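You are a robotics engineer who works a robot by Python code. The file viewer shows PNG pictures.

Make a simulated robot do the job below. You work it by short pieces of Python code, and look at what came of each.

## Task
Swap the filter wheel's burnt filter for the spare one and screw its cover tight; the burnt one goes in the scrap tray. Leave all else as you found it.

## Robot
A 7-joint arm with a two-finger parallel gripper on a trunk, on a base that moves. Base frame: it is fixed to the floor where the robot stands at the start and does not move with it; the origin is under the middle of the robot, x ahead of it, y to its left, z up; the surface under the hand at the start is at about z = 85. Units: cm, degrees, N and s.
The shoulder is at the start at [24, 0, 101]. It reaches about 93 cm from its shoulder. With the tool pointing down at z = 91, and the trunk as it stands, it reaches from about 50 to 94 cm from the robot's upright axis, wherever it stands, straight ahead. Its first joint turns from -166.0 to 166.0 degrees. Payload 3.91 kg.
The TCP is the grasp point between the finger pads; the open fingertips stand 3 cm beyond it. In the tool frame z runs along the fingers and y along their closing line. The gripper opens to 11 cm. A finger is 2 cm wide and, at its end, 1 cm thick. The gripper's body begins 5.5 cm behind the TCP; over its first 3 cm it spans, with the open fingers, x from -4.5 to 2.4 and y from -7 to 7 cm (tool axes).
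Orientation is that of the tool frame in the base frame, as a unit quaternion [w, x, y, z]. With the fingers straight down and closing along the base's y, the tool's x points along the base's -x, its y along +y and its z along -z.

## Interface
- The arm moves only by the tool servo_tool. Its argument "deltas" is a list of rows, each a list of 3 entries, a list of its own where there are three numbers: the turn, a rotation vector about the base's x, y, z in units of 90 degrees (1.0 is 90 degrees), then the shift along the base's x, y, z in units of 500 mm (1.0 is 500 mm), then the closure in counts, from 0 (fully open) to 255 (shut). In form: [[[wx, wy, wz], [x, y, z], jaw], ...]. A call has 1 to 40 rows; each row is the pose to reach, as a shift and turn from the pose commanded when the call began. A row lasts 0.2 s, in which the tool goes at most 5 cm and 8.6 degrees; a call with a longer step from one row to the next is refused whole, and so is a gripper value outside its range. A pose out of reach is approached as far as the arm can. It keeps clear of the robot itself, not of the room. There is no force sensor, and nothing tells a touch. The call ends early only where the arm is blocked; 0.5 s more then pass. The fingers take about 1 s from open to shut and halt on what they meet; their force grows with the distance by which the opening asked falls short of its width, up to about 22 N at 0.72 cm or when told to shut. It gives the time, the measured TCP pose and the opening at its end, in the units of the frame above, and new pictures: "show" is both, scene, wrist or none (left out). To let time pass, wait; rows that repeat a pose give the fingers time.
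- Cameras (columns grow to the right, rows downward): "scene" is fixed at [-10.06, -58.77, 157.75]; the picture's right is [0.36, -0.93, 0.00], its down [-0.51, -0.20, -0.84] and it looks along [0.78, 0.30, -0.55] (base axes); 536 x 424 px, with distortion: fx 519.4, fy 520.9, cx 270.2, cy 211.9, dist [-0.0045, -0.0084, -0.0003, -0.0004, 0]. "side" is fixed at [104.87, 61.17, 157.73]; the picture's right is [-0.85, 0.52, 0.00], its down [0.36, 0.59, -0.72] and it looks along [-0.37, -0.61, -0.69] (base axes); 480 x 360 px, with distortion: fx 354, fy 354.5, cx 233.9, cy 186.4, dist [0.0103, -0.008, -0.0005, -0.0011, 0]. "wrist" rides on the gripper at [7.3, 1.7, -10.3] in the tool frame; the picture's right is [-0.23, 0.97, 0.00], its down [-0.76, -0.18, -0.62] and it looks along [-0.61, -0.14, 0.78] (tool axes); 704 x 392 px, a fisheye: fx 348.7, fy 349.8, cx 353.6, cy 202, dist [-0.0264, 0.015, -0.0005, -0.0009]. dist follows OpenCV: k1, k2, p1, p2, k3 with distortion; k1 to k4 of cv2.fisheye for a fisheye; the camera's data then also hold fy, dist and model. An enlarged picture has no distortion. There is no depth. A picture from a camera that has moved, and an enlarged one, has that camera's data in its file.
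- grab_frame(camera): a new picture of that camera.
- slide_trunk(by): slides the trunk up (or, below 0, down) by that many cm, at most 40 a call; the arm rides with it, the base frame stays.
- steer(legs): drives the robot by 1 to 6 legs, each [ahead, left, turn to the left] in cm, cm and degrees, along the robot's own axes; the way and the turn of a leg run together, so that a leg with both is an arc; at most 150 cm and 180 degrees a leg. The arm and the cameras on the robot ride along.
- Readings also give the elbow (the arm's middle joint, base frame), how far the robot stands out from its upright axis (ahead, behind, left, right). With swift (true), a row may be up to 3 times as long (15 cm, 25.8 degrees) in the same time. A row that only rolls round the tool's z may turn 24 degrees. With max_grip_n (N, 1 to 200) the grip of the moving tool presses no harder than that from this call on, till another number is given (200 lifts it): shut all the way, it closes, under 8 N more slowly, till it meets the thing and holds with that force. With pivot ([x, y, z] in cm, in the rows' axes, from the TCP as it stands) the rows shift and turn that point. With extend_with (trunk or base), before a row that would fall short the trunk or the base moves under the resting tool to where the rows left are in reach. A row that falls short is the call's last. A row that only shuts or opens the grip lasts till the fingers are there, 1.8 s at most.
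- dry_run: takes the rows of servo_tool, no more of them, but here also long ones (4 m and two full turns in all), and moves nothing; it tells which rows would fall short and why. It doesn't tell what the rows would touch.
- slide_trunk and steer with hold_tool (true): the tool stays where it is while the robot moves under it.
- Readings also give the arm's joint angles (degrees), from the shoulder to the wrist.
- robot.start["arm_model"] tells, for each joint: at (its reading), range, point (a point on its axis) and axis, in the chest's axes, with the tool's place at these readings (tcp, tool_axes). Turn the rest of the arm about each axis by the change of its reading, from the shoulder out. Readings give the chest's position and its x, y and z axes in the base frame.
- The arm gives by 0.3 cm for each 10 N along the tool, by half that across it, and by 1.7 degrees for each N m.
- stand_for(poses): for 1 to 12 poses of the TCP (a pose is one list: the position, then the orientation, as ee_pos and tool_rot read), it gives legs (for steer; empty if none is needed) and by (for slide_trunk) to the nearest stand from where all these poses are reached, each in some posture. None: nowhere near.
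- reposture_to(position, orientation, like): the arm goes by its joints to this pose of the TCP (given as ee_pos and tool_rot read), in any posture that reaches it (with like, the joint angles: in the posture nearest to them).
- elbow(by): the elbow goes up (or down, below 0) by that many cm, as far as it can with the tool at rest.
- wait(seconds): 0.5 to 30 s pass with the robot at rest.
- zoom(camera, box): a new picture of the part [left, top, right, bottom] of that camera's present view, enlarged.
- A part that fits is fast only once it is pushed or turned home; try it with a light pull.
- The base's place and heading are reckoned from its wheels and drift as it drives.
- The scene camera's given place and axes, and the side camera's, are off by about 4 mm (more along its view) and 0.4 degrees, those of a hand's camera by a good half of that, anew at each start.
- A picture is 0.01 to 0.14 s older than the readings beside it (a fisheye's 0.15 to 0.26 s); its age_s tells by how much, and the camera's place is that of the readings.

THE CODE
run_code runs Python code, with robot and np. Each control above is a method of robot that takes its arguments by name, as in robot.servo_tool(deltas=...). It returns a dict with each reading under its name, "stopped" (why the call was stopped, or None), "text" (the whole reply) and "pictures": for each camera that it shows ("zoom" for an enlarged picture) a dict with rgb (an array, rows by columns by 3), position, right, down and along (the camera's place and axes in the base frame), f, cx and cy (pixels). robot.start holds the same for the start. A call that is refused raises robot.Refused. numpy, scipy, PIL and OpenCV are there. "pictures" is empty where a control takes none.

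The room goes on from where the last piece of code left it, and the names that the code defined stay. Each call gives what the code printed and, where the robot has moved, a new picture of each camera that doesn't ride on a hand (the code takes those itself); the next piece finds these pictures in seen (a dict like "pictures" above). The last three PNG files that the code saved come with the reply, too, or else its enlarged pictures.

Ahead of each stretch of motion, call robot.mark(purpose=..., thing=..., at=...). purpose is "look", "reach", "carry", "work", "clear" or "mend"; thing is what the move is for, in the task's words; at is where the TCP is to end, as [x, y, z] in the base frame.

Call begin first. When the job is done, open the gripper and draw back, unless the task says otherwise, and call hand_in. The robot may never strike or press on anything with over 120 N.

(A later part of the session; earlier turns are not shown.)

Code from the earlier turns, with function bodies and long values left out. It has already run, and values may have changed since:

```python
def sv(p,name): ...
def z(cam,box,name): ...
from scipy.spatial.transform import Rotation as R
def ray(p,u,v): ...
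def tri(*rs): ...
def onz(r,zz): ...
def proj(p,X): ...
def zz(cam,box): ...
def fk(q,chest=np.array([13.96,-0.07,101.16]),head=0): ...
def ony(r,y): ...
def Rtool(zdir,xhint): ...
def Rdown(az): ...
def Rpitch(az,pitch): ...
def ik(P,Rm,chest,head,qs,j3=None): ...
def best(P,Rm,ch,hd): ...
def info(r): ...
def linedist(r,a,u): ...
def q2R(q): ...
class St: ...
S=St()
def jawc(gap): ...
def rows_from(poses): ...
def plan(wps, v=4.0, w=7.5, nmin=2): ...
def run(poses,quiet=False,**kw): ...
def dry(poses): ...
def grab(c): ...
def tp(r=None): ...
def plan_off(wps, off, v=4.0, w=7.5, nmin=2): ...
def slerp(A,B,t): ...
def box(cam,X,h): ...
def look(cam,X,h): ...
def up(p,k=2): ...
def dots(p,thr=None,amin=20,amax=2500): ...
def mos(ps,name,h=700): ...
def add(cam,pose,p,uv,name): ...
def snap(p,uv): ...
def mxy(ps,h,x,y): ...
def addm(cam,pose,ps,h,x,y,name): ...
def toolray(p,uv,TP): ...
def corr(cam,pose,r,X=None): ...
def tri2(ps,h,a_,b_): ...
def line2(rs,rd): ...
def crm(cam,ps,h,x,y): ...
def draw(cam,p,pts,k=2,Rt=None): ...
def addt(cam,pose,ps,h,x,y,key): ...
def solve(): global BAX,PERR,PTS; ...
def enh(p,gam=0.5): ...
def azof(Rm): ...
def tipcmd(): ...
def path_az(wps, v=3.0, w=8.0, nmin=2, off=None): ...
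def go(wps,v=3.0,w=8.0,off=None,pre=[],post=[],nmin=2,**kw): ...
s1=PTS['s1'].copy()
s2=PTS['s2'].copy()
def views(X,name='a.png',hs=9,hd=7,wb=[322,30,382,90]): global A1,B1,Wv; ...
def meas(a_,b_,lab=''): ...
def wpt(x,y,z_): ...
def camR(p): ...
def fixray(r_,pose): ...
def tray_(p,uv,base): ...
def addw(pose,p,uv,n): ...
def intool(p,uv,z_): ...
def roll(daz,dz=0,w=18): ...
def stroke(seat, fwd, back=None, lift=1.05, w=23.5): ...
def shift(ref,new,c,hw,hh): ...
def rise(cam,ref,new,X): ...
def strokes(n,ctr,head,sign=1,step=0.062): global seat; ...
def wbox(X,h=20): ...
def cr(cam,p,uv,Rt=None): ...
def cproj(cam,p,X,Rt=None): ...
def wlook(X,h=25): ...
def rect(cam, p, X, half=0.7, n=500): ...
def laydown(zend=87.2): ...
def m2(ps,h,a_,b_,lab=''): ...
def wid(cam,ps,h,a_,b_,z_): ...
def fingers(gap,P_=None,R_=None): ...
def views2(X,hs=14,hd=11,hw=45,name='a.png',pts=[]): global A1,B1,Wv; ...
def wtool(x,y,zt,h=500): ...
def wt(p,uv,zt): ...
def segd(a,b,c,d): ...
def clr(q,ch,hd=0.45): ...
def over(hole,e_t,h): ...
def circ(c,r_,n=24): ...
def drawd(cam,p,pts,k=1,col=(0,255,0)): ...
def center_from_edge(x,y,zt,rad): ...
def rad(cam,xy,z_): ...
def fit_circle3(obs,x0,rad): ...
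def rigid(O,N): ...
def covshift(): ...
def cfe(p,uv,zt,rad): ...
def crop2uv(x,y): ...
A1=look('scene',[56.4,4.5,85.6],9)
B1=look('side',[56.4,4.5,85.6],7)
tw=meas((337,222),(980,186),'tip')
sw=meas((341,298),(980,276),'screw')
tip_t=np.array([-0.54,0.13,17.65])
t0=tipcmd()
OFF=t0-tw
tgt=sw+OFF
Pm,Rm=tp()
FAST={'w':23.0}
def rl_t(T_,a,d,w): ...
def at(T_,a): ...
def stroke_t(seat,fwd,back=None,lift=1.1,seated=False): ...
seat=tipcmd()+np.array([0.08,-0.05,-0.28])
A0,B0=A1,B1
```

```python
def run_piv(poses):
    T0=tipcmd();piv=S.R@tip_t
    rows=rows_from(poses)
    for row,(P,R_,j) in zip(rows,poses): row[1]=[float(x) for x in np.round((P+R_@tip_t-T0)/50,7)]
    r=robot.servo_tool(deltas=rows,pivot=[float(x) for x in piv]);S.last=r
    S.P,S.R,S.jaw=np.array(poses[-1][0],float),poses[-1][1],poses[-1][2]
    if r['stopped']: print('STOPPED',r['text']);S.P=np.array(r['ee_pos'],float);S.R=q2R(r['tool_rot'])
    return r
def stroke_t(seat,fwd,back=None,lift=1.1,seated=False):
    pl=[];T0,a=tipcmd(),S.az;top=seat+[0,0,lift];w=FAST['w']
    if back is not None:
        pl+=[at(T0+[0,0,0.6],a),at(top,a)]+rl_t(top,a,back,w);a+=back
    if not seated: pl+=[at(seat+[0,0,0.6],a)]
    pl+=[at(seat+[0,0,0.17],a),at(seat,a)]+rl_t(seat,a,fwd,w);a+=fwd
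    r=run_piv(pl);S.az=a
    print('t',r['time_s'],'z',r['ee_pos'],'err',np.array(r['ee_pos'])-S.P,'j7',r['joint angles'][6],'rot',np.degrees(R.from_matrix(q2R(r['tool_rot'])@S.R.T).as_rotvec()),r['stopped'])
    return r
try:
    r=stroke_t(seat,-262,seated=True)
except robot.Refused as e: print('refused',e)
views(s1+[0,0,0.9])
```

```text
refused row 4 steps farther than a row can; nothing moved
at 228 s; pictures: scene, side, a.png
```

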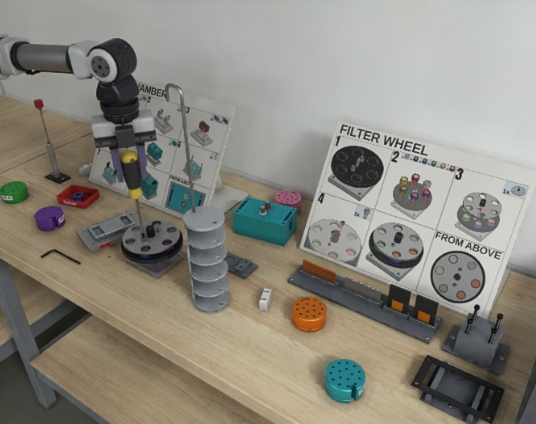

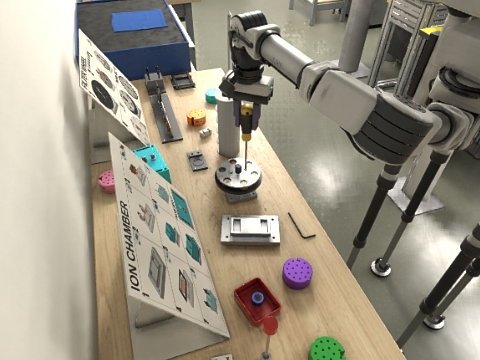

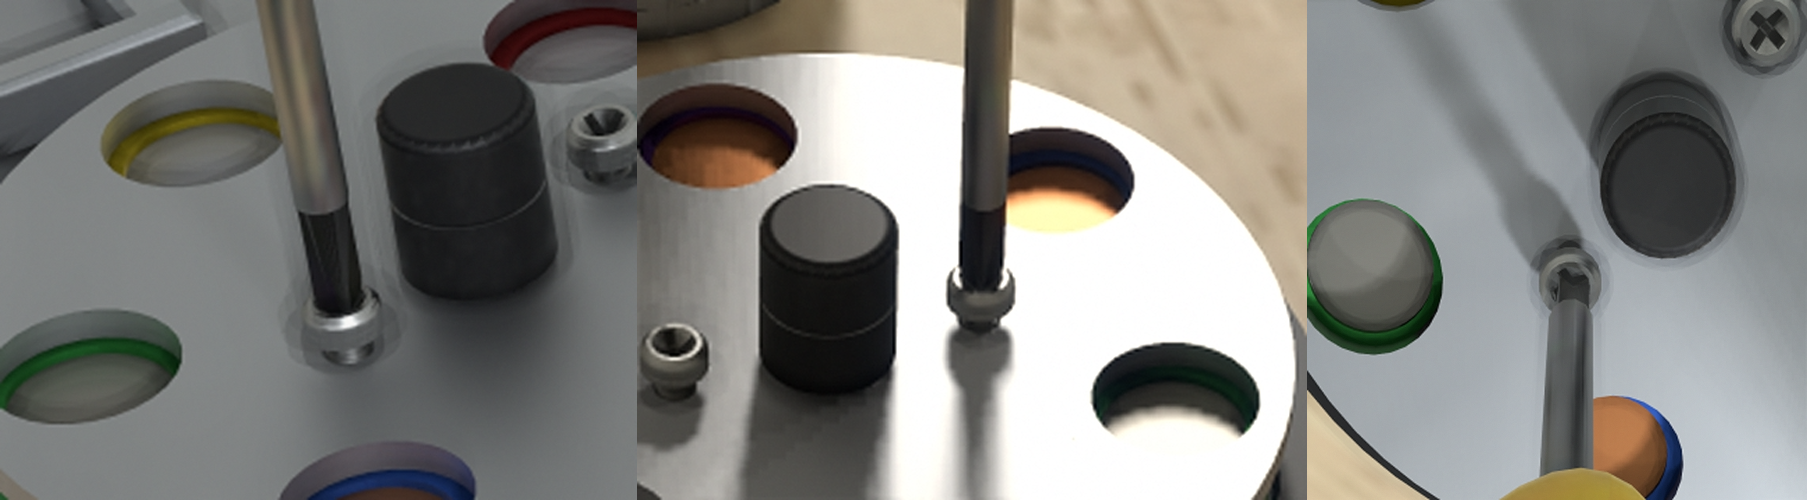

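```python
def stroke_t(seat,fwd,back=None,lift=1.1,seated=False):
    pl=[];T0,a=tipcmd(),S.az;top=seat+[0,0,lift];w=FAST['w']
    if back is not None:
        pl+=[at(T0+[0,0,0.6],a),at(top,a)]+rl_t(top,a,back,w);a+=back
    if not seated: pl+=[at(seat+[0,0,0.6],a)]
    pl+=[at(seat+[0,0,0.17],a),at(seat,a)]+rl_t(seat,a,fwd,w);a+=fwd
    r=run(pl,quiet=True);S.az=a
    print('t',r['time_s'],'z',r['ee_pos'],'err',np.array(r['ee_pos'])-S.P,'j7',r['joint angles'][6],'rot',np.degrees(R.from_matrix(q2R(r['tool_rot'])@S.R.T).as_rotvec()),r['stopped'])
    return r
for w in (19.5,15,10.5):
    FAST['w']=w
    try:
        r=stroke_t(seat,-262,seated=True);print('w',w);break
    except robot.Refused as e: print('refused',w,e)
views(s1+[0,0,0.9])
```

```text
t 231.3 z [62.94, -0.5, 109.84] err [0.072 0.152 0.324] j7 129.5 rot [-0.106  0.043 -0.156] None
w 19.5
at 231 s; pictures: scene, side, a.png
```

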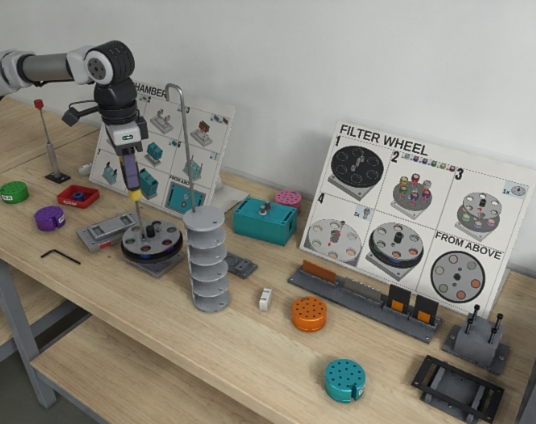

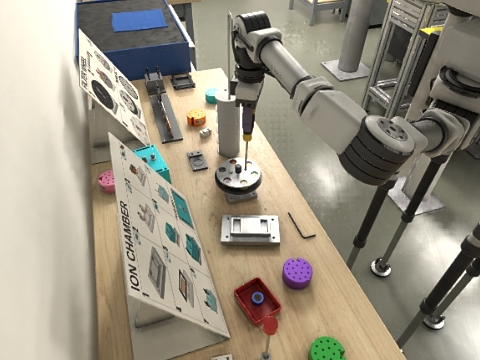

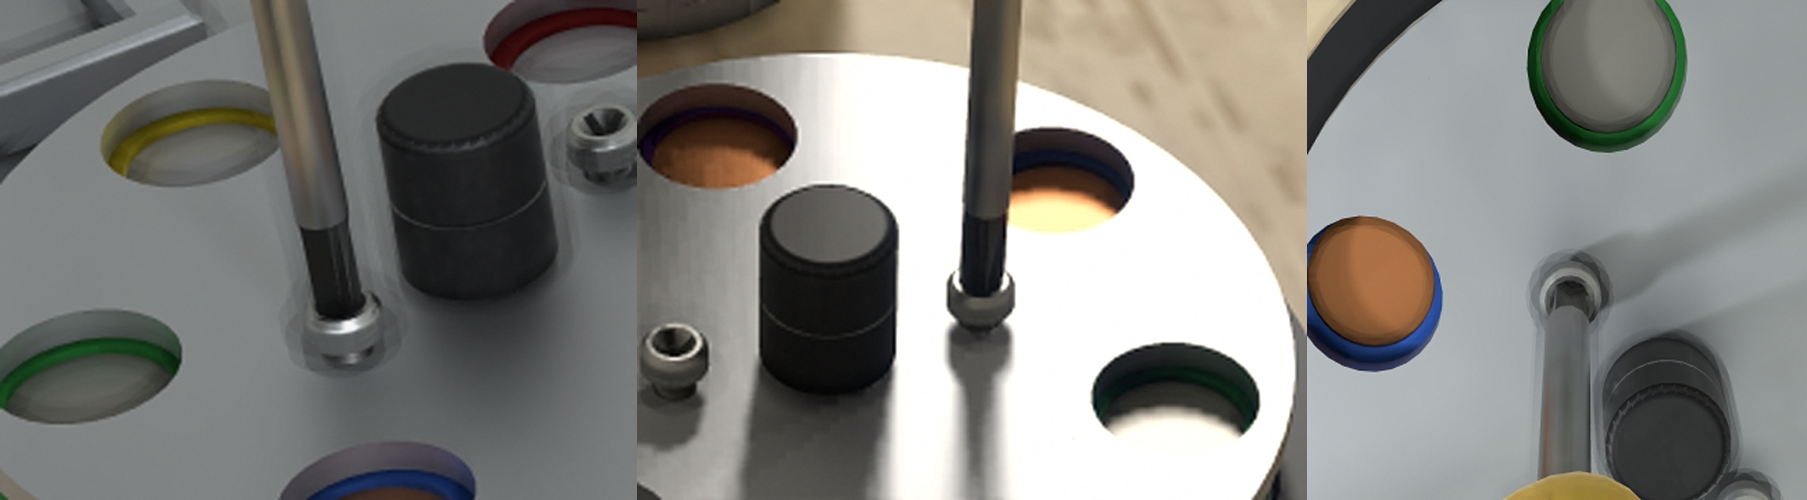

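```python
print(rise('s',A0,A1,sw),rise('d',B0,B1,sw))
Aend,Bend=A1,B1
seat=seat+[0.04,-0.04,-0.08]
T0,a=tipcmd(),S.az;top=seat+[0,0,1.1]
r=run([at(T0+[0,0,0.6],a),at(top,a)]+rl_t(top,a,270,19.5));S.az=a+270
views(s1+[0,0,0.9])
```

```text
(np.float64(-0.058363835149178644), np.float32(0.98342556)) (np.float64(-0.06448771458907868), np.float32(0.96256816))
t 235.3 pos [63.72, -0.4, 110.72] rot [0.001, 0.92, 0.392, 0.0] gap 3.35 stop None
  q [-17.1, 113.2, 80.2, 104.1, 65.1, 93.1, -136.2] elbow [60.32, 35.53, 127.78] chest [18.15, 29.36, 113.01] base [4.13, 29.44, -0.5]
  err [0.051 0.095 0.184] [-0.105 -0.045  0.156]
at 235 s; pictures: scene, side, a.png
```

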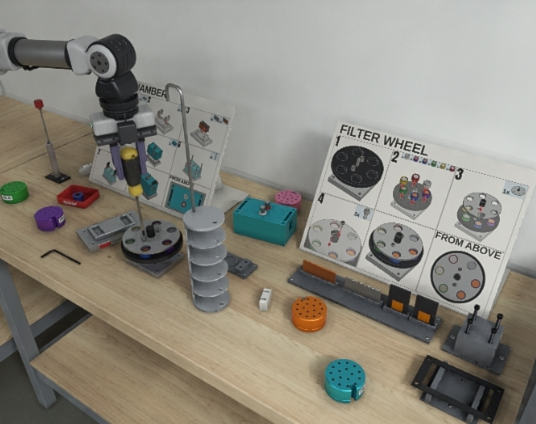

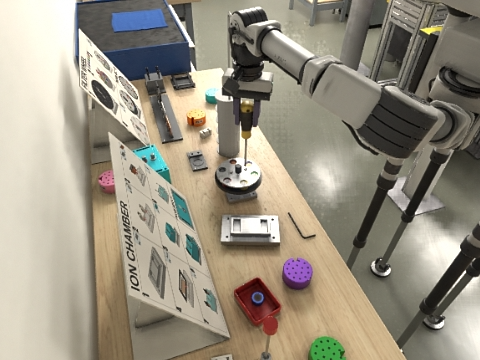

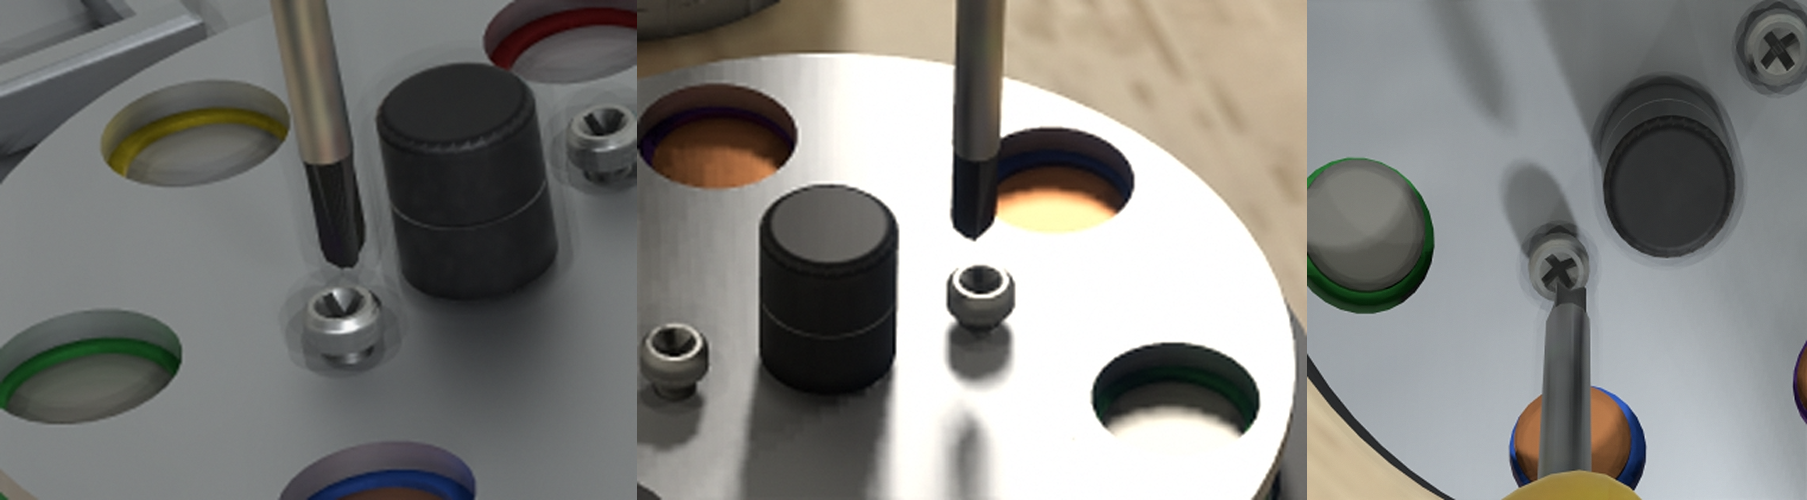

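```python
tw=meas((346,266),(973,238),'tip');sw=meas((342,302),(980,280),'screw');d=sw-tw;print(d)
seat=seat+[d[0]*0.7,d[1]*0.7,0]
def strokes_t(n,ctr,head,first_back=True,step=0.06):
    global seat
    for k in range(n):
        A0,B0=(A1,B1) if (k or first_back) else (Aend,Bend)
        if k or first_back:
            seat=seat+[0,0,-step];r=stroke_t(seat,-276,276)
        else:
            P_,R_,_=at(seat+[0,0,0.9],S.az+6);run([(P_,R_,255)],quiet=True);S.az+=6;r=stroke_t(seat,-276)
        views(ctr,'c.png')
        a_=rise('s',A0,A1,head);b_=rise('d',B0,B1,head);d=(a_[0]+b_[0])/2;head=head+[0,0,d]
        print('   rise',round(a_[0],3),round(b_[0],3),'q',round(float(a_[1]),2),round(float(b_[1]),2),'head',round(head[2],3))
        if r['stopped'] or -d<0.042 or -d>0.085: break
    return head
head1=strokes_t(4,s1+[0,0,0.9],sw.copy(),first_back=False)
```

```text
tip [63.417 -1.01  93.135] [0.02, 0.02]
screw [63.437 -0.828 92.561] [0.0, 0.0]
[ 0.02   0.182 -0.573]
t 240.1 z [62.88, -0.47, 109.82] err [-0.042  0.095  0.384] j7 129.2 rot [-0.149 -0.063 -0.305] None
   rise -0.06 -0.059 q 0.99 0.99 head 92.502
t 247.8 z [62.87, -0.52, 109.71] err [-0.052  0.045  0.334] j7 129.2 rot [ 0.     0.    -0.199] None
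   rise -0.06 -0.056 q 0.99 0.99 head 92.444
t 255.6 z [62.94, -0.49, 109.73] err [0.018 0.075 0.414] j7 129.1 rot [0.    0.    0.057] None
   rise -0.06 -0.057 q 0.99 0.98 head 92.385
t 263.4 z [62.79, -0.41, 109.56] err [-0.132  0.155  0.304] j7 129.2 rot [0.255 0.02  0.206] None
   rise -0.06 -0.057 q 0.99 0.99 head 92.327
at 263 s; pictures: scene, side, c.png
```

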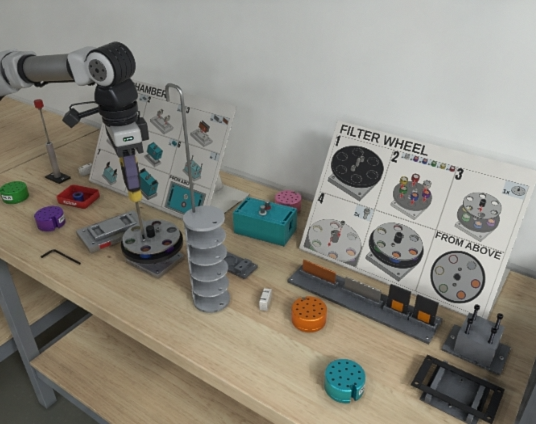

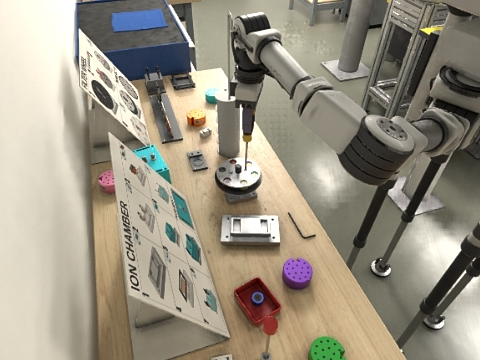

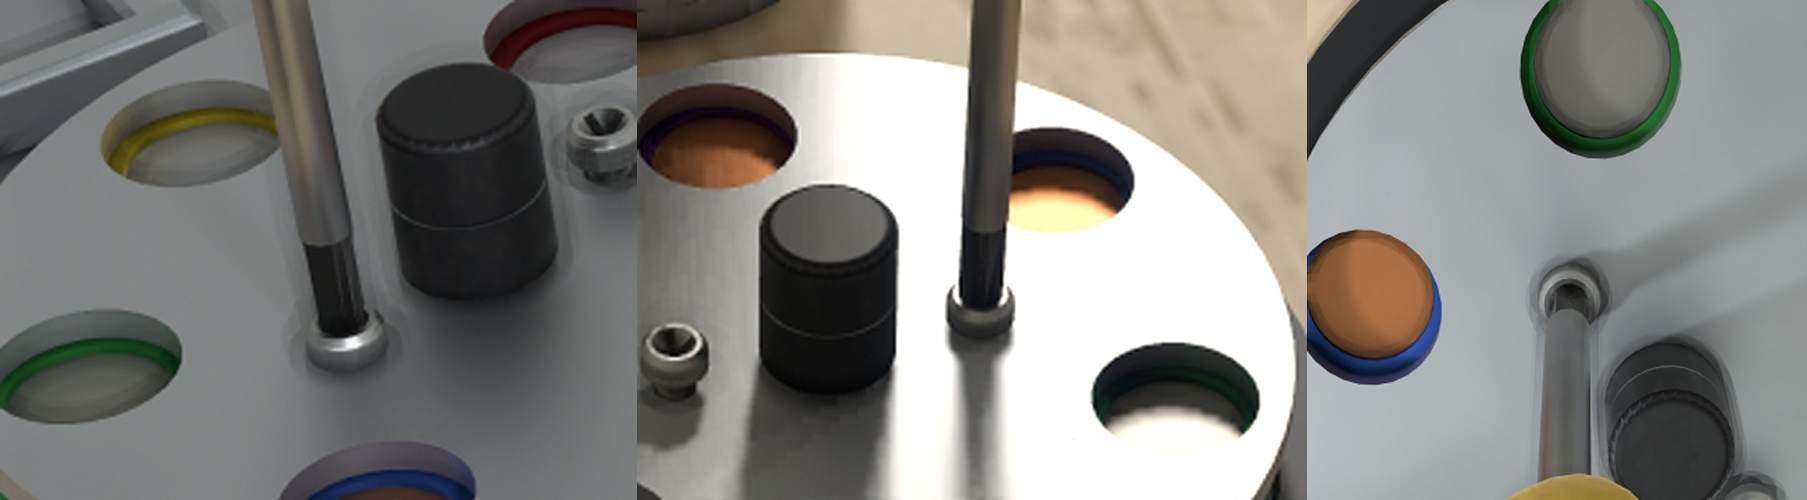

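```python
seatN=seat.copy();tip_t=np.array([-0.6,0.12,17.65])
robot.mark(purpose='reach',thing='far cover screw (with the screwdriver)',at=[67.9,-1.3,111.0])
T0=tipcmd();a0=S.az
seatF=np.array([seatN[0],seatN[1],0])+np.array([67.483-63.435,-1.823+0.83,0]);seatF[2]=91.866+0.03;print(seatN,seatF)
pl,a=path_az([(T0+[0,0,1.2],a0+2,255),(T0+[0.5,-0.12,3.3],a0+20,255),(seatF+[-0.6,0.15,3.1],a0+52,255),(seatF+[0,0,1.25],a0+72,255)],v=1.1,w=8)
pl+=rl_t(seatF+[0,0,1.25],a,58.5-a,17.5)
r=run(pl);S.az=58.5
views(s2+[0,0,0.9])
```

```text
[63.401 -0.847 91.606] [67.449 -1.84  91.896]
t 269.3 pos [67.55, -1.2, 110.87] rot [-0.001, 0.871, 0.491, 0.0] gap 3.35 stop None
  q [-14.5, 111.5, 81.7, 96.4, 67.5, 95.4, -143.6] elbow [61.01, 33.91, 126.66] chest [18.06, 29.36, 112.98] base [4.12, 29.44, -0.5]
  err [-0.11   0.065  0.074] [0.1   0.056 0.322]
at 269 s; pictures: scene, side, a.png
```

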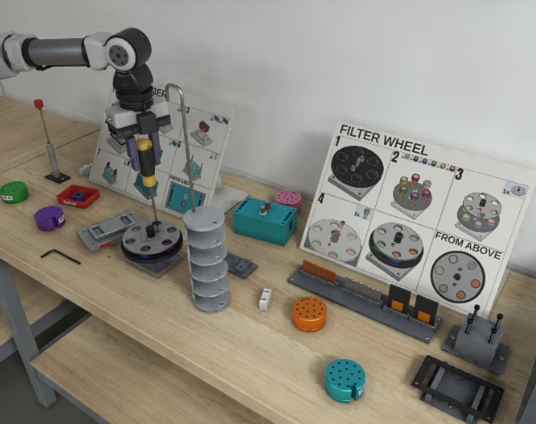

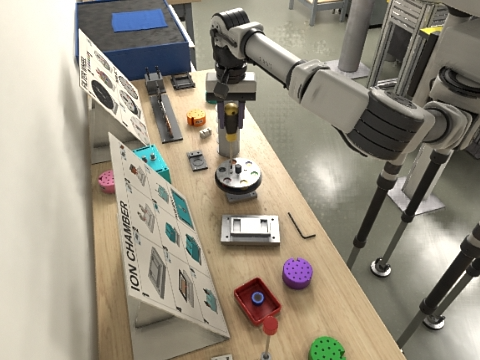

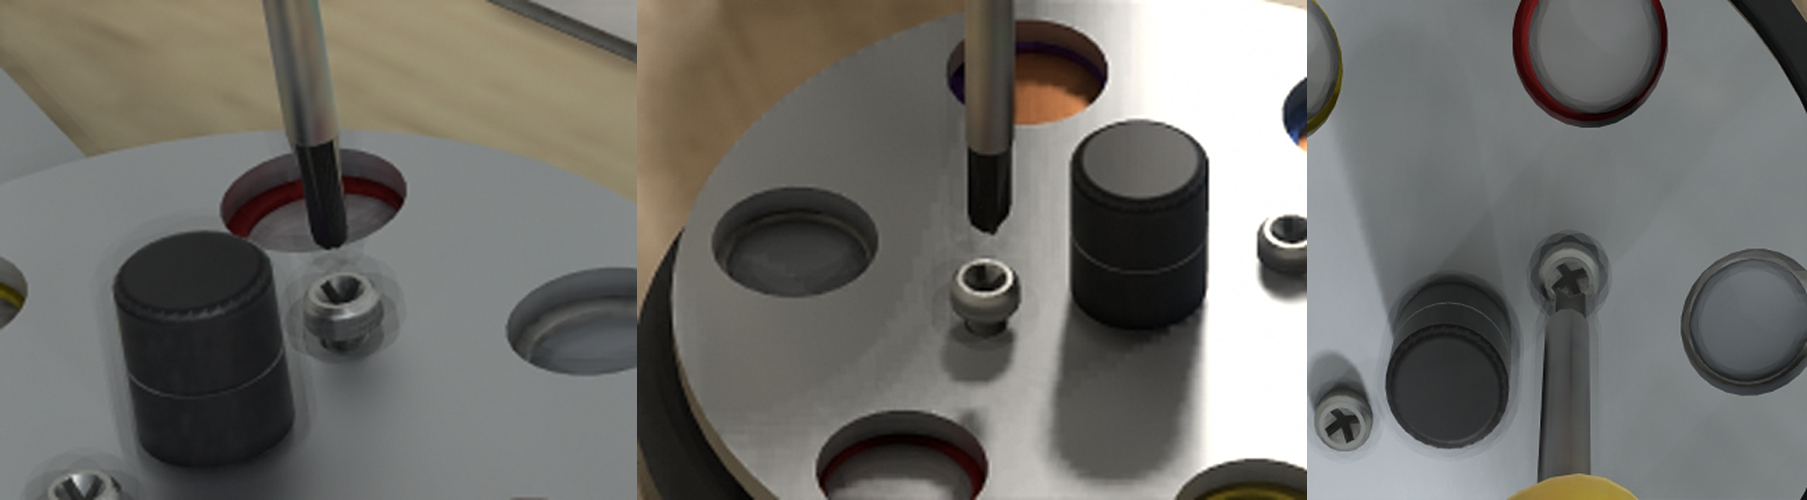

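```python
tw=meas((331,247),(989,232),'tip');sw=meas((341,290),(985,276),'screw');d=sw-tw;print(d)
seat=seatF+[d[0]*0.8,d[1]*0.8,0];seat[2]=tipcmd()[2]+d[2]-0.29-0.3;print(seat)
FAST['w']=18
robot.mark(purpose='work',thing='far cover screw',at=[67.5,-1.83,109.5])
A0,B0=A1,B1
r=stroke_t(seat,-276)
views(s2+[0,0,0.9])
print(rise('s',A0,A1,sw-[0,0,0.15]),rise('d',B0,B1,sw-[0,0,0.15]))
```

```text
tip [67.394 -1.852 93.321] [0.01, 0.01]
screw [67.491 -1.819 92.636] [0.0, 0.0]
[ 0.097  0.033 -0.685]
[67.526 -1.813 91.871]
t 273.8 z [67.06, -1.51, 109.67] err [0.083 0.033 0.149] j7 128.9 rot [0.037 0.109 0.05 ] None
(np.float64(-0.07991773734685688), np.float32(0.69877577)) (np.float64(-0.10936977846500752), np.float32(0.7159488))
at 274 s; pictures: scene, side, a.png
```

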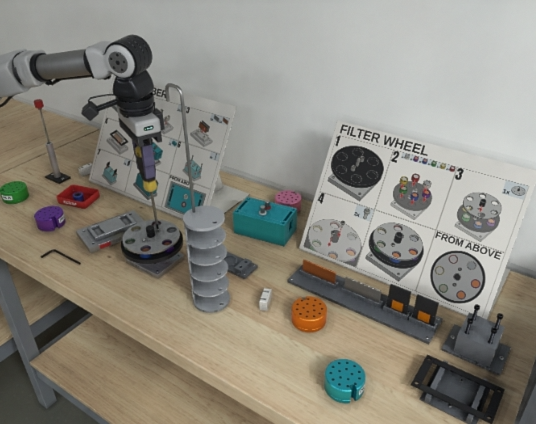

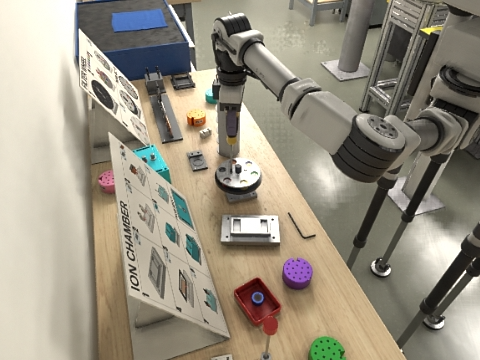

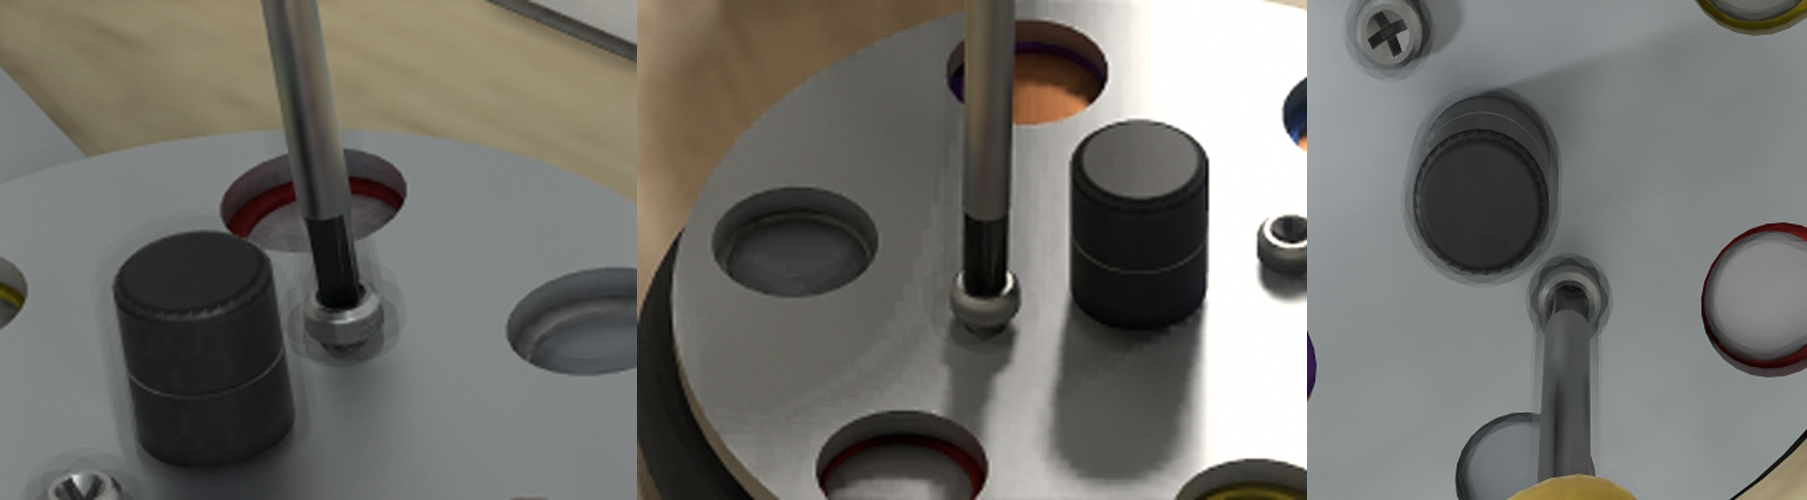

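```python
print(S.P,S.az,S.jaw,seat,seatN,FAST,tipcmd())
print(S.last['text'])
```

```text
[ 66.977  -1.543 109.521] -217.5 255 [67.526 -1.813 91.871] [63.401 -0.847 91.606] {'w': 18} [67.526 -1.813 91.871]
time_s: 273.8
ee_pos: [67.06, -1.51, 109.67]
tool_rot: [-0.001, 0.321, 0.947, 0.0]
finger_gap: 3.35
joint angles: [-13.0, 103.6, 76.6, 97.8, 74.1, 101.1, 128.9]
elbow: [62.87, 33.31, 122.6]
joints allow a turn about the tool's z of: [40.0, -310.0]
trunk travel left (down, up): [-64.5, 3.7]
robot x, y, heading: [4.12, 29.44, -0.5]
stands out: [68.5, 34.0, 34.0, 36.4]
chest position: [17.99, 29.46, 113.11]
chest axes: [[1.0, -0.0077, 0.0003], [0.0077, 1.0, -0.0001], [-0.0003, 0.0001, 1.0]]
at 274 s; pictures: none, as the robot has not moved
```

```python
robot.mark(purpose="work",thing="far screw of the filter wheel's cover",at=list(map(float,S.P)))
views(s2+[0,0,0.9],'a.png')
seat=seat+[0,0,-0.1]
head2=strokes_t(3,s2+[0,0,0.9],np.array([67.5,-1.815,92.57]))
print(head2,seat)
```

```text
t 282.0 z [66.85, -1.59, 109.73] err [-0.127 -0.047  0.369] j7 128.9 rot [0.145 0.072 0.413] None
   rise -0.062 -0.06 q 0.99 0.99 head 92.509
t 290.4 z [66.97, -1.57, 109.78] err [-0.007 -0.027  0.479] j7 128.7 rot [0.037 0.109 0.05 ] None
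   rise -0.061 -0.061 q 0.98 0.99 head 92.448
t 298.6 z [66.98, -1.47, 109.56] err [0.003 0.073 0.319] j7 129.3 rot [0.182 0.18  0.05 ] None
   rise -0.059 -0.057 q 0.98 0.99 head 92.39
[67.5   -1.815 92.39 ] [67.526 -1.813 91.591]
at 299 s; pictures: scene, side, a.png, c.png
```

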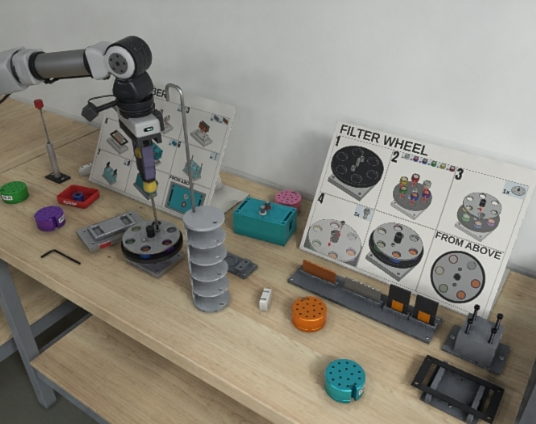

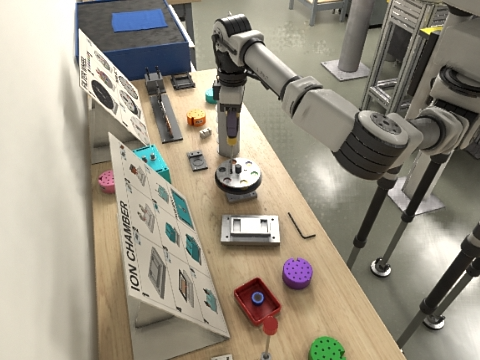

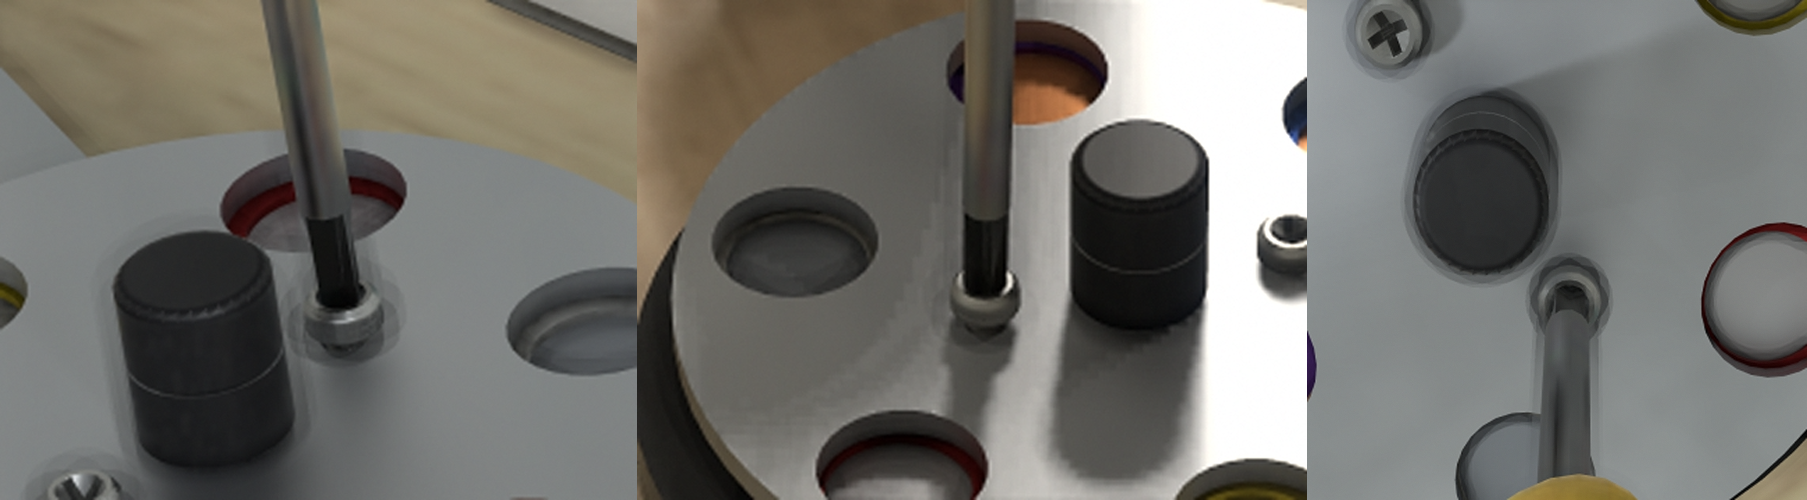

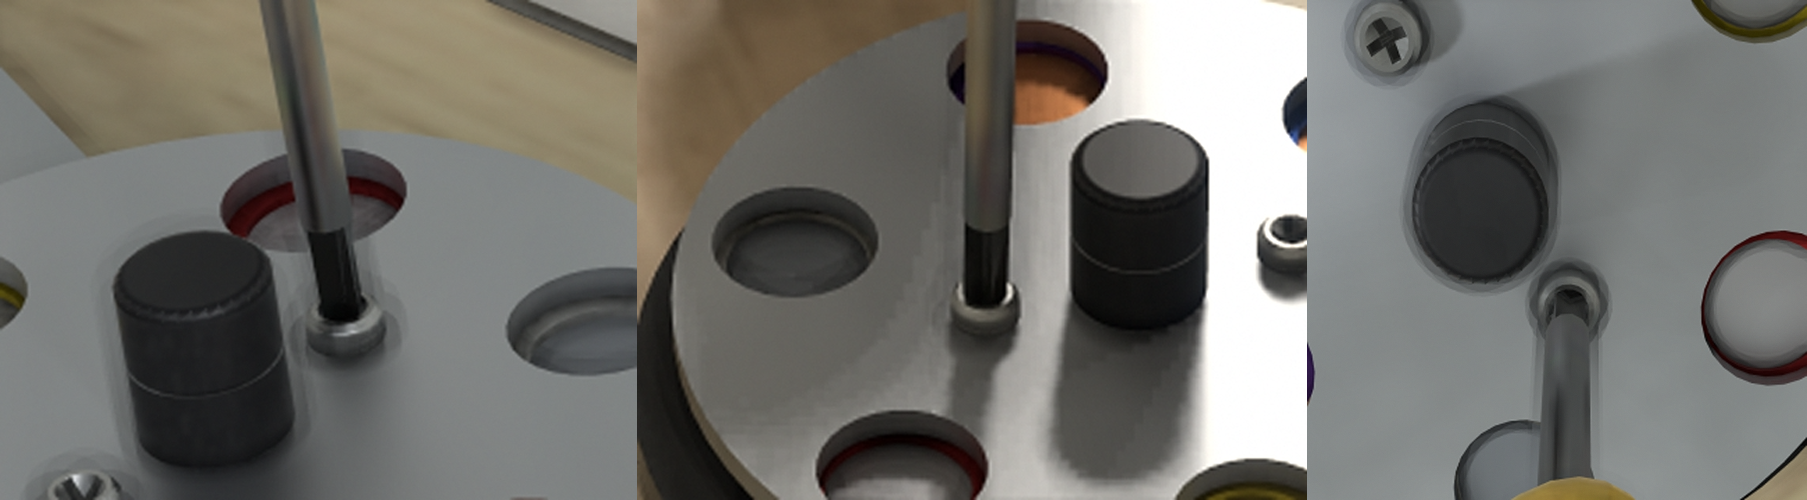

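```python
def rotz(r): return np.degrees(R.from_matrix(q2R(r['tool_rot'])@S.R.T).as_rotvec())
A0,B0=A1,B1
seat=seat+[0,0,-0.14]
r=stroke_t(seat,-216,276)
views(s2+[0,0,0.9],'c.png')
a_=rise('s',A0,A1,head2);b_=rise('d',B0,B1,head2);head2=head2+[0,0,(a_[0]+b_[0])/2];print(a_,b_,head2,S.az)
Wfull0=grab('wrist')
from PIL import Image
Image.fromarray(Wfull0['rgb']).resize((1408,784)).save('w.png')
```

```text
t 305.9 z [66.94, -2.28, 109.56] err [-0.078 -0.127  0.459] j7 68.8 rot [0.    0.    0.097] None
(np.float64(-0.05001380289644249), np.float32(0.9197285)) (np.float64(-0.043020186597435374), np.float32(0.97036904)) [67.5   -1.815 92.344] -157.5
at 306 s; pictures: scene, side, c.png, w.png
```

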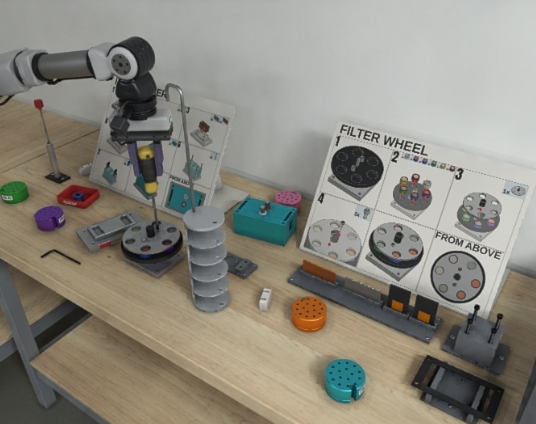

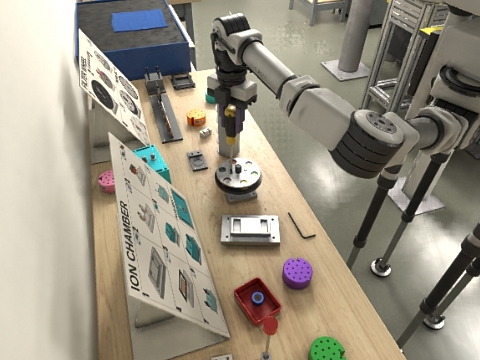

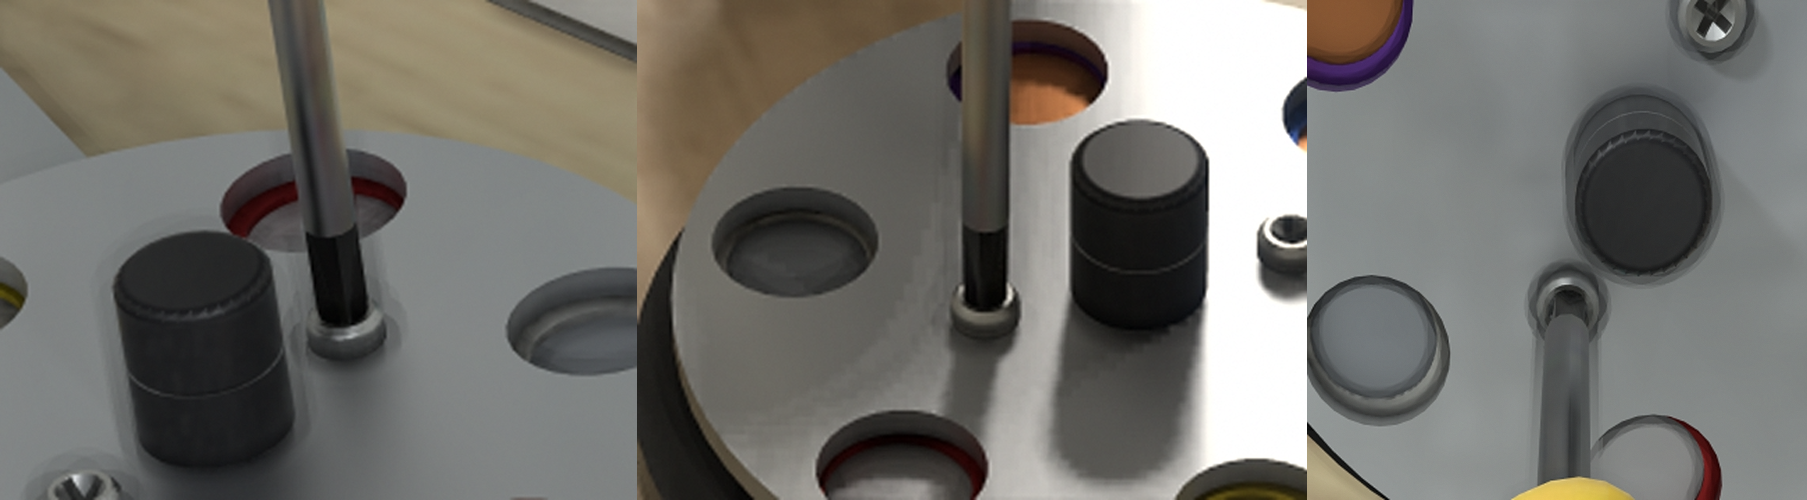

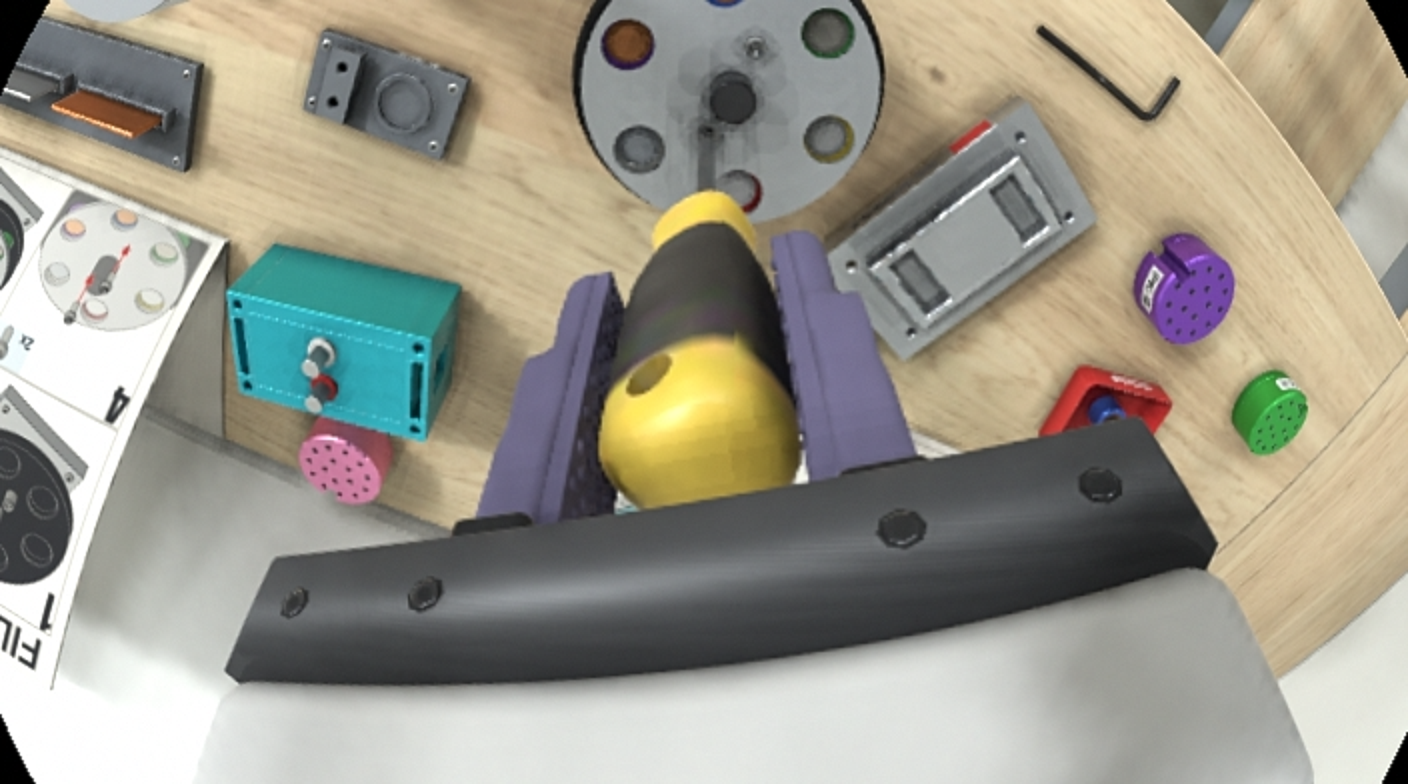

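```python
def hole(): return zz('wrist',[280,150,420,270])
def turn_more(d,ctr,w=12):
    global head2
    A0,B0=A1,B1;H0=hole()
    pl=rl_t(seat,S.az,d,w);pl+=[pl[-1]]
    r=run(pl,quiet=True);S.az+=d
    print('t',r['time_s'],'err',np.array(r['ee_pos'])-S.P,'j7',r['joint angles'][6],'rot',rotz(r),r['stopped'],r['finger_gap'])
    views(ctr,'c.png');H1=hole();mos([H0,H1],'h.png',500)
    X=ctr-[0,0,0.9]
    return A0,B0
A0,B0=turn_more(-60,s2+[0,0,0.9])
a_=rise('s',A0,A1,head2);b_=rise('d',B0,B1,head2);head2=head2+[0,0,(a_[0]+b_[0])/2];print(a_,b_,head2,S.az)
```

```text
t 307.6 err [-0.127  0.013  0.379] j7 128.5 rot [0.254 0.035 0.05 ] None 3.35
(np.float64(-0.0068288894844645304), np.float32(0.91000545)) (np.float64(-0.013733742414166947), np.float32(0.9756576)) [67.5   -1.815 92.334] -217.5
at 308 s; pictures: scene, side, c.png, h.png
```

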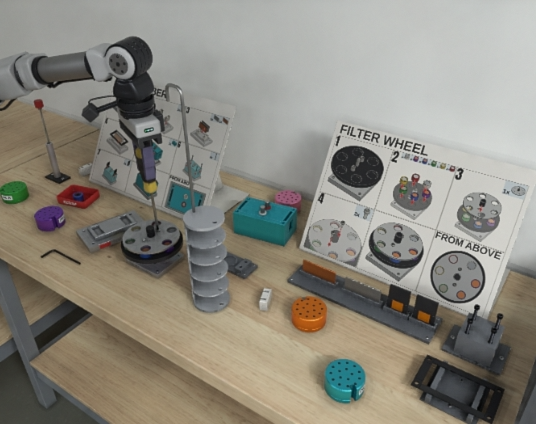

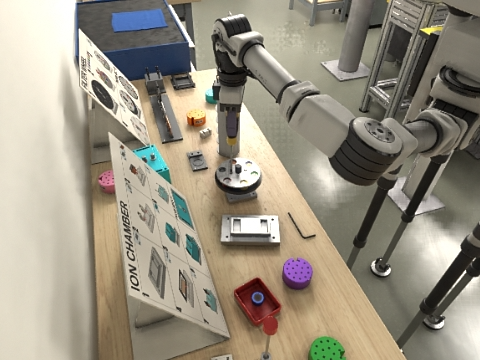

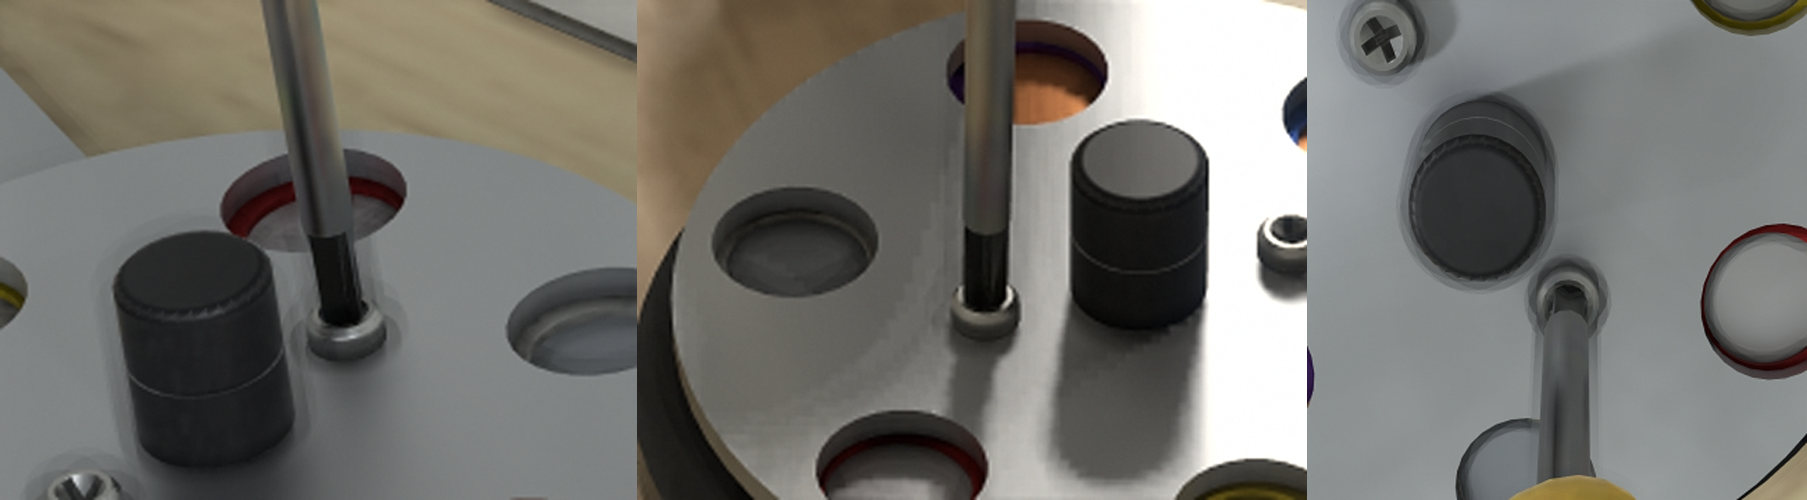

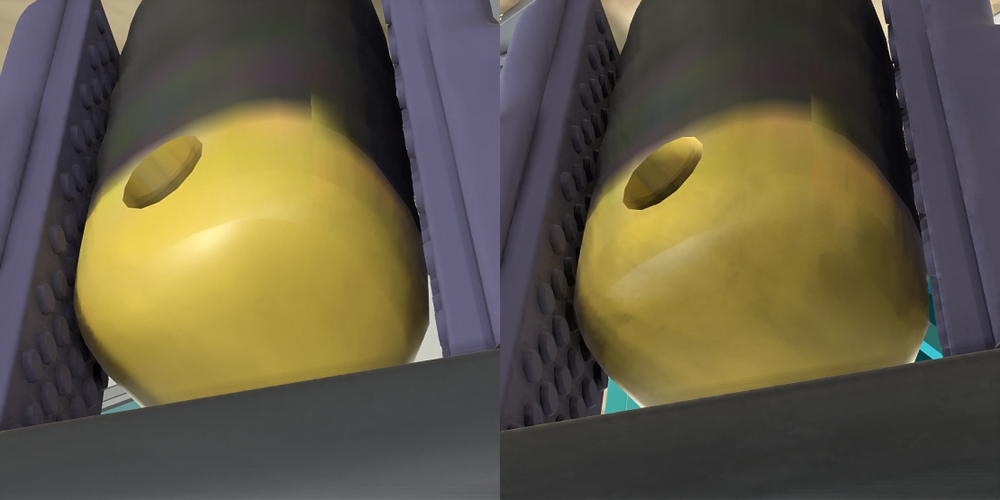

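```python
A0,B0=turn_more(-30,s2+[0,0,0.9],w=10)
a_=rise('s',A0,A1,head2);b_=rise('d',B0,B1,head2);head2=head2+[0,0,(a_[0]+b_[0])/2];print(a_,b_,head2,S.az)
```

```text
t 308.7 err [-0.046 -0.076  0.259] j7 159.1 rot [ 0.095 -0.064 -0.166] None 3.35
(np.float64(-0.012365853432291494), np.float32(0.91847783)) (np.float64(-0.006351388407030498), np.float32(0.96807814)) [67.5   -1.815 92.324] -247.5
at 309 s; pictures: scene, side, c.png, h.png
```

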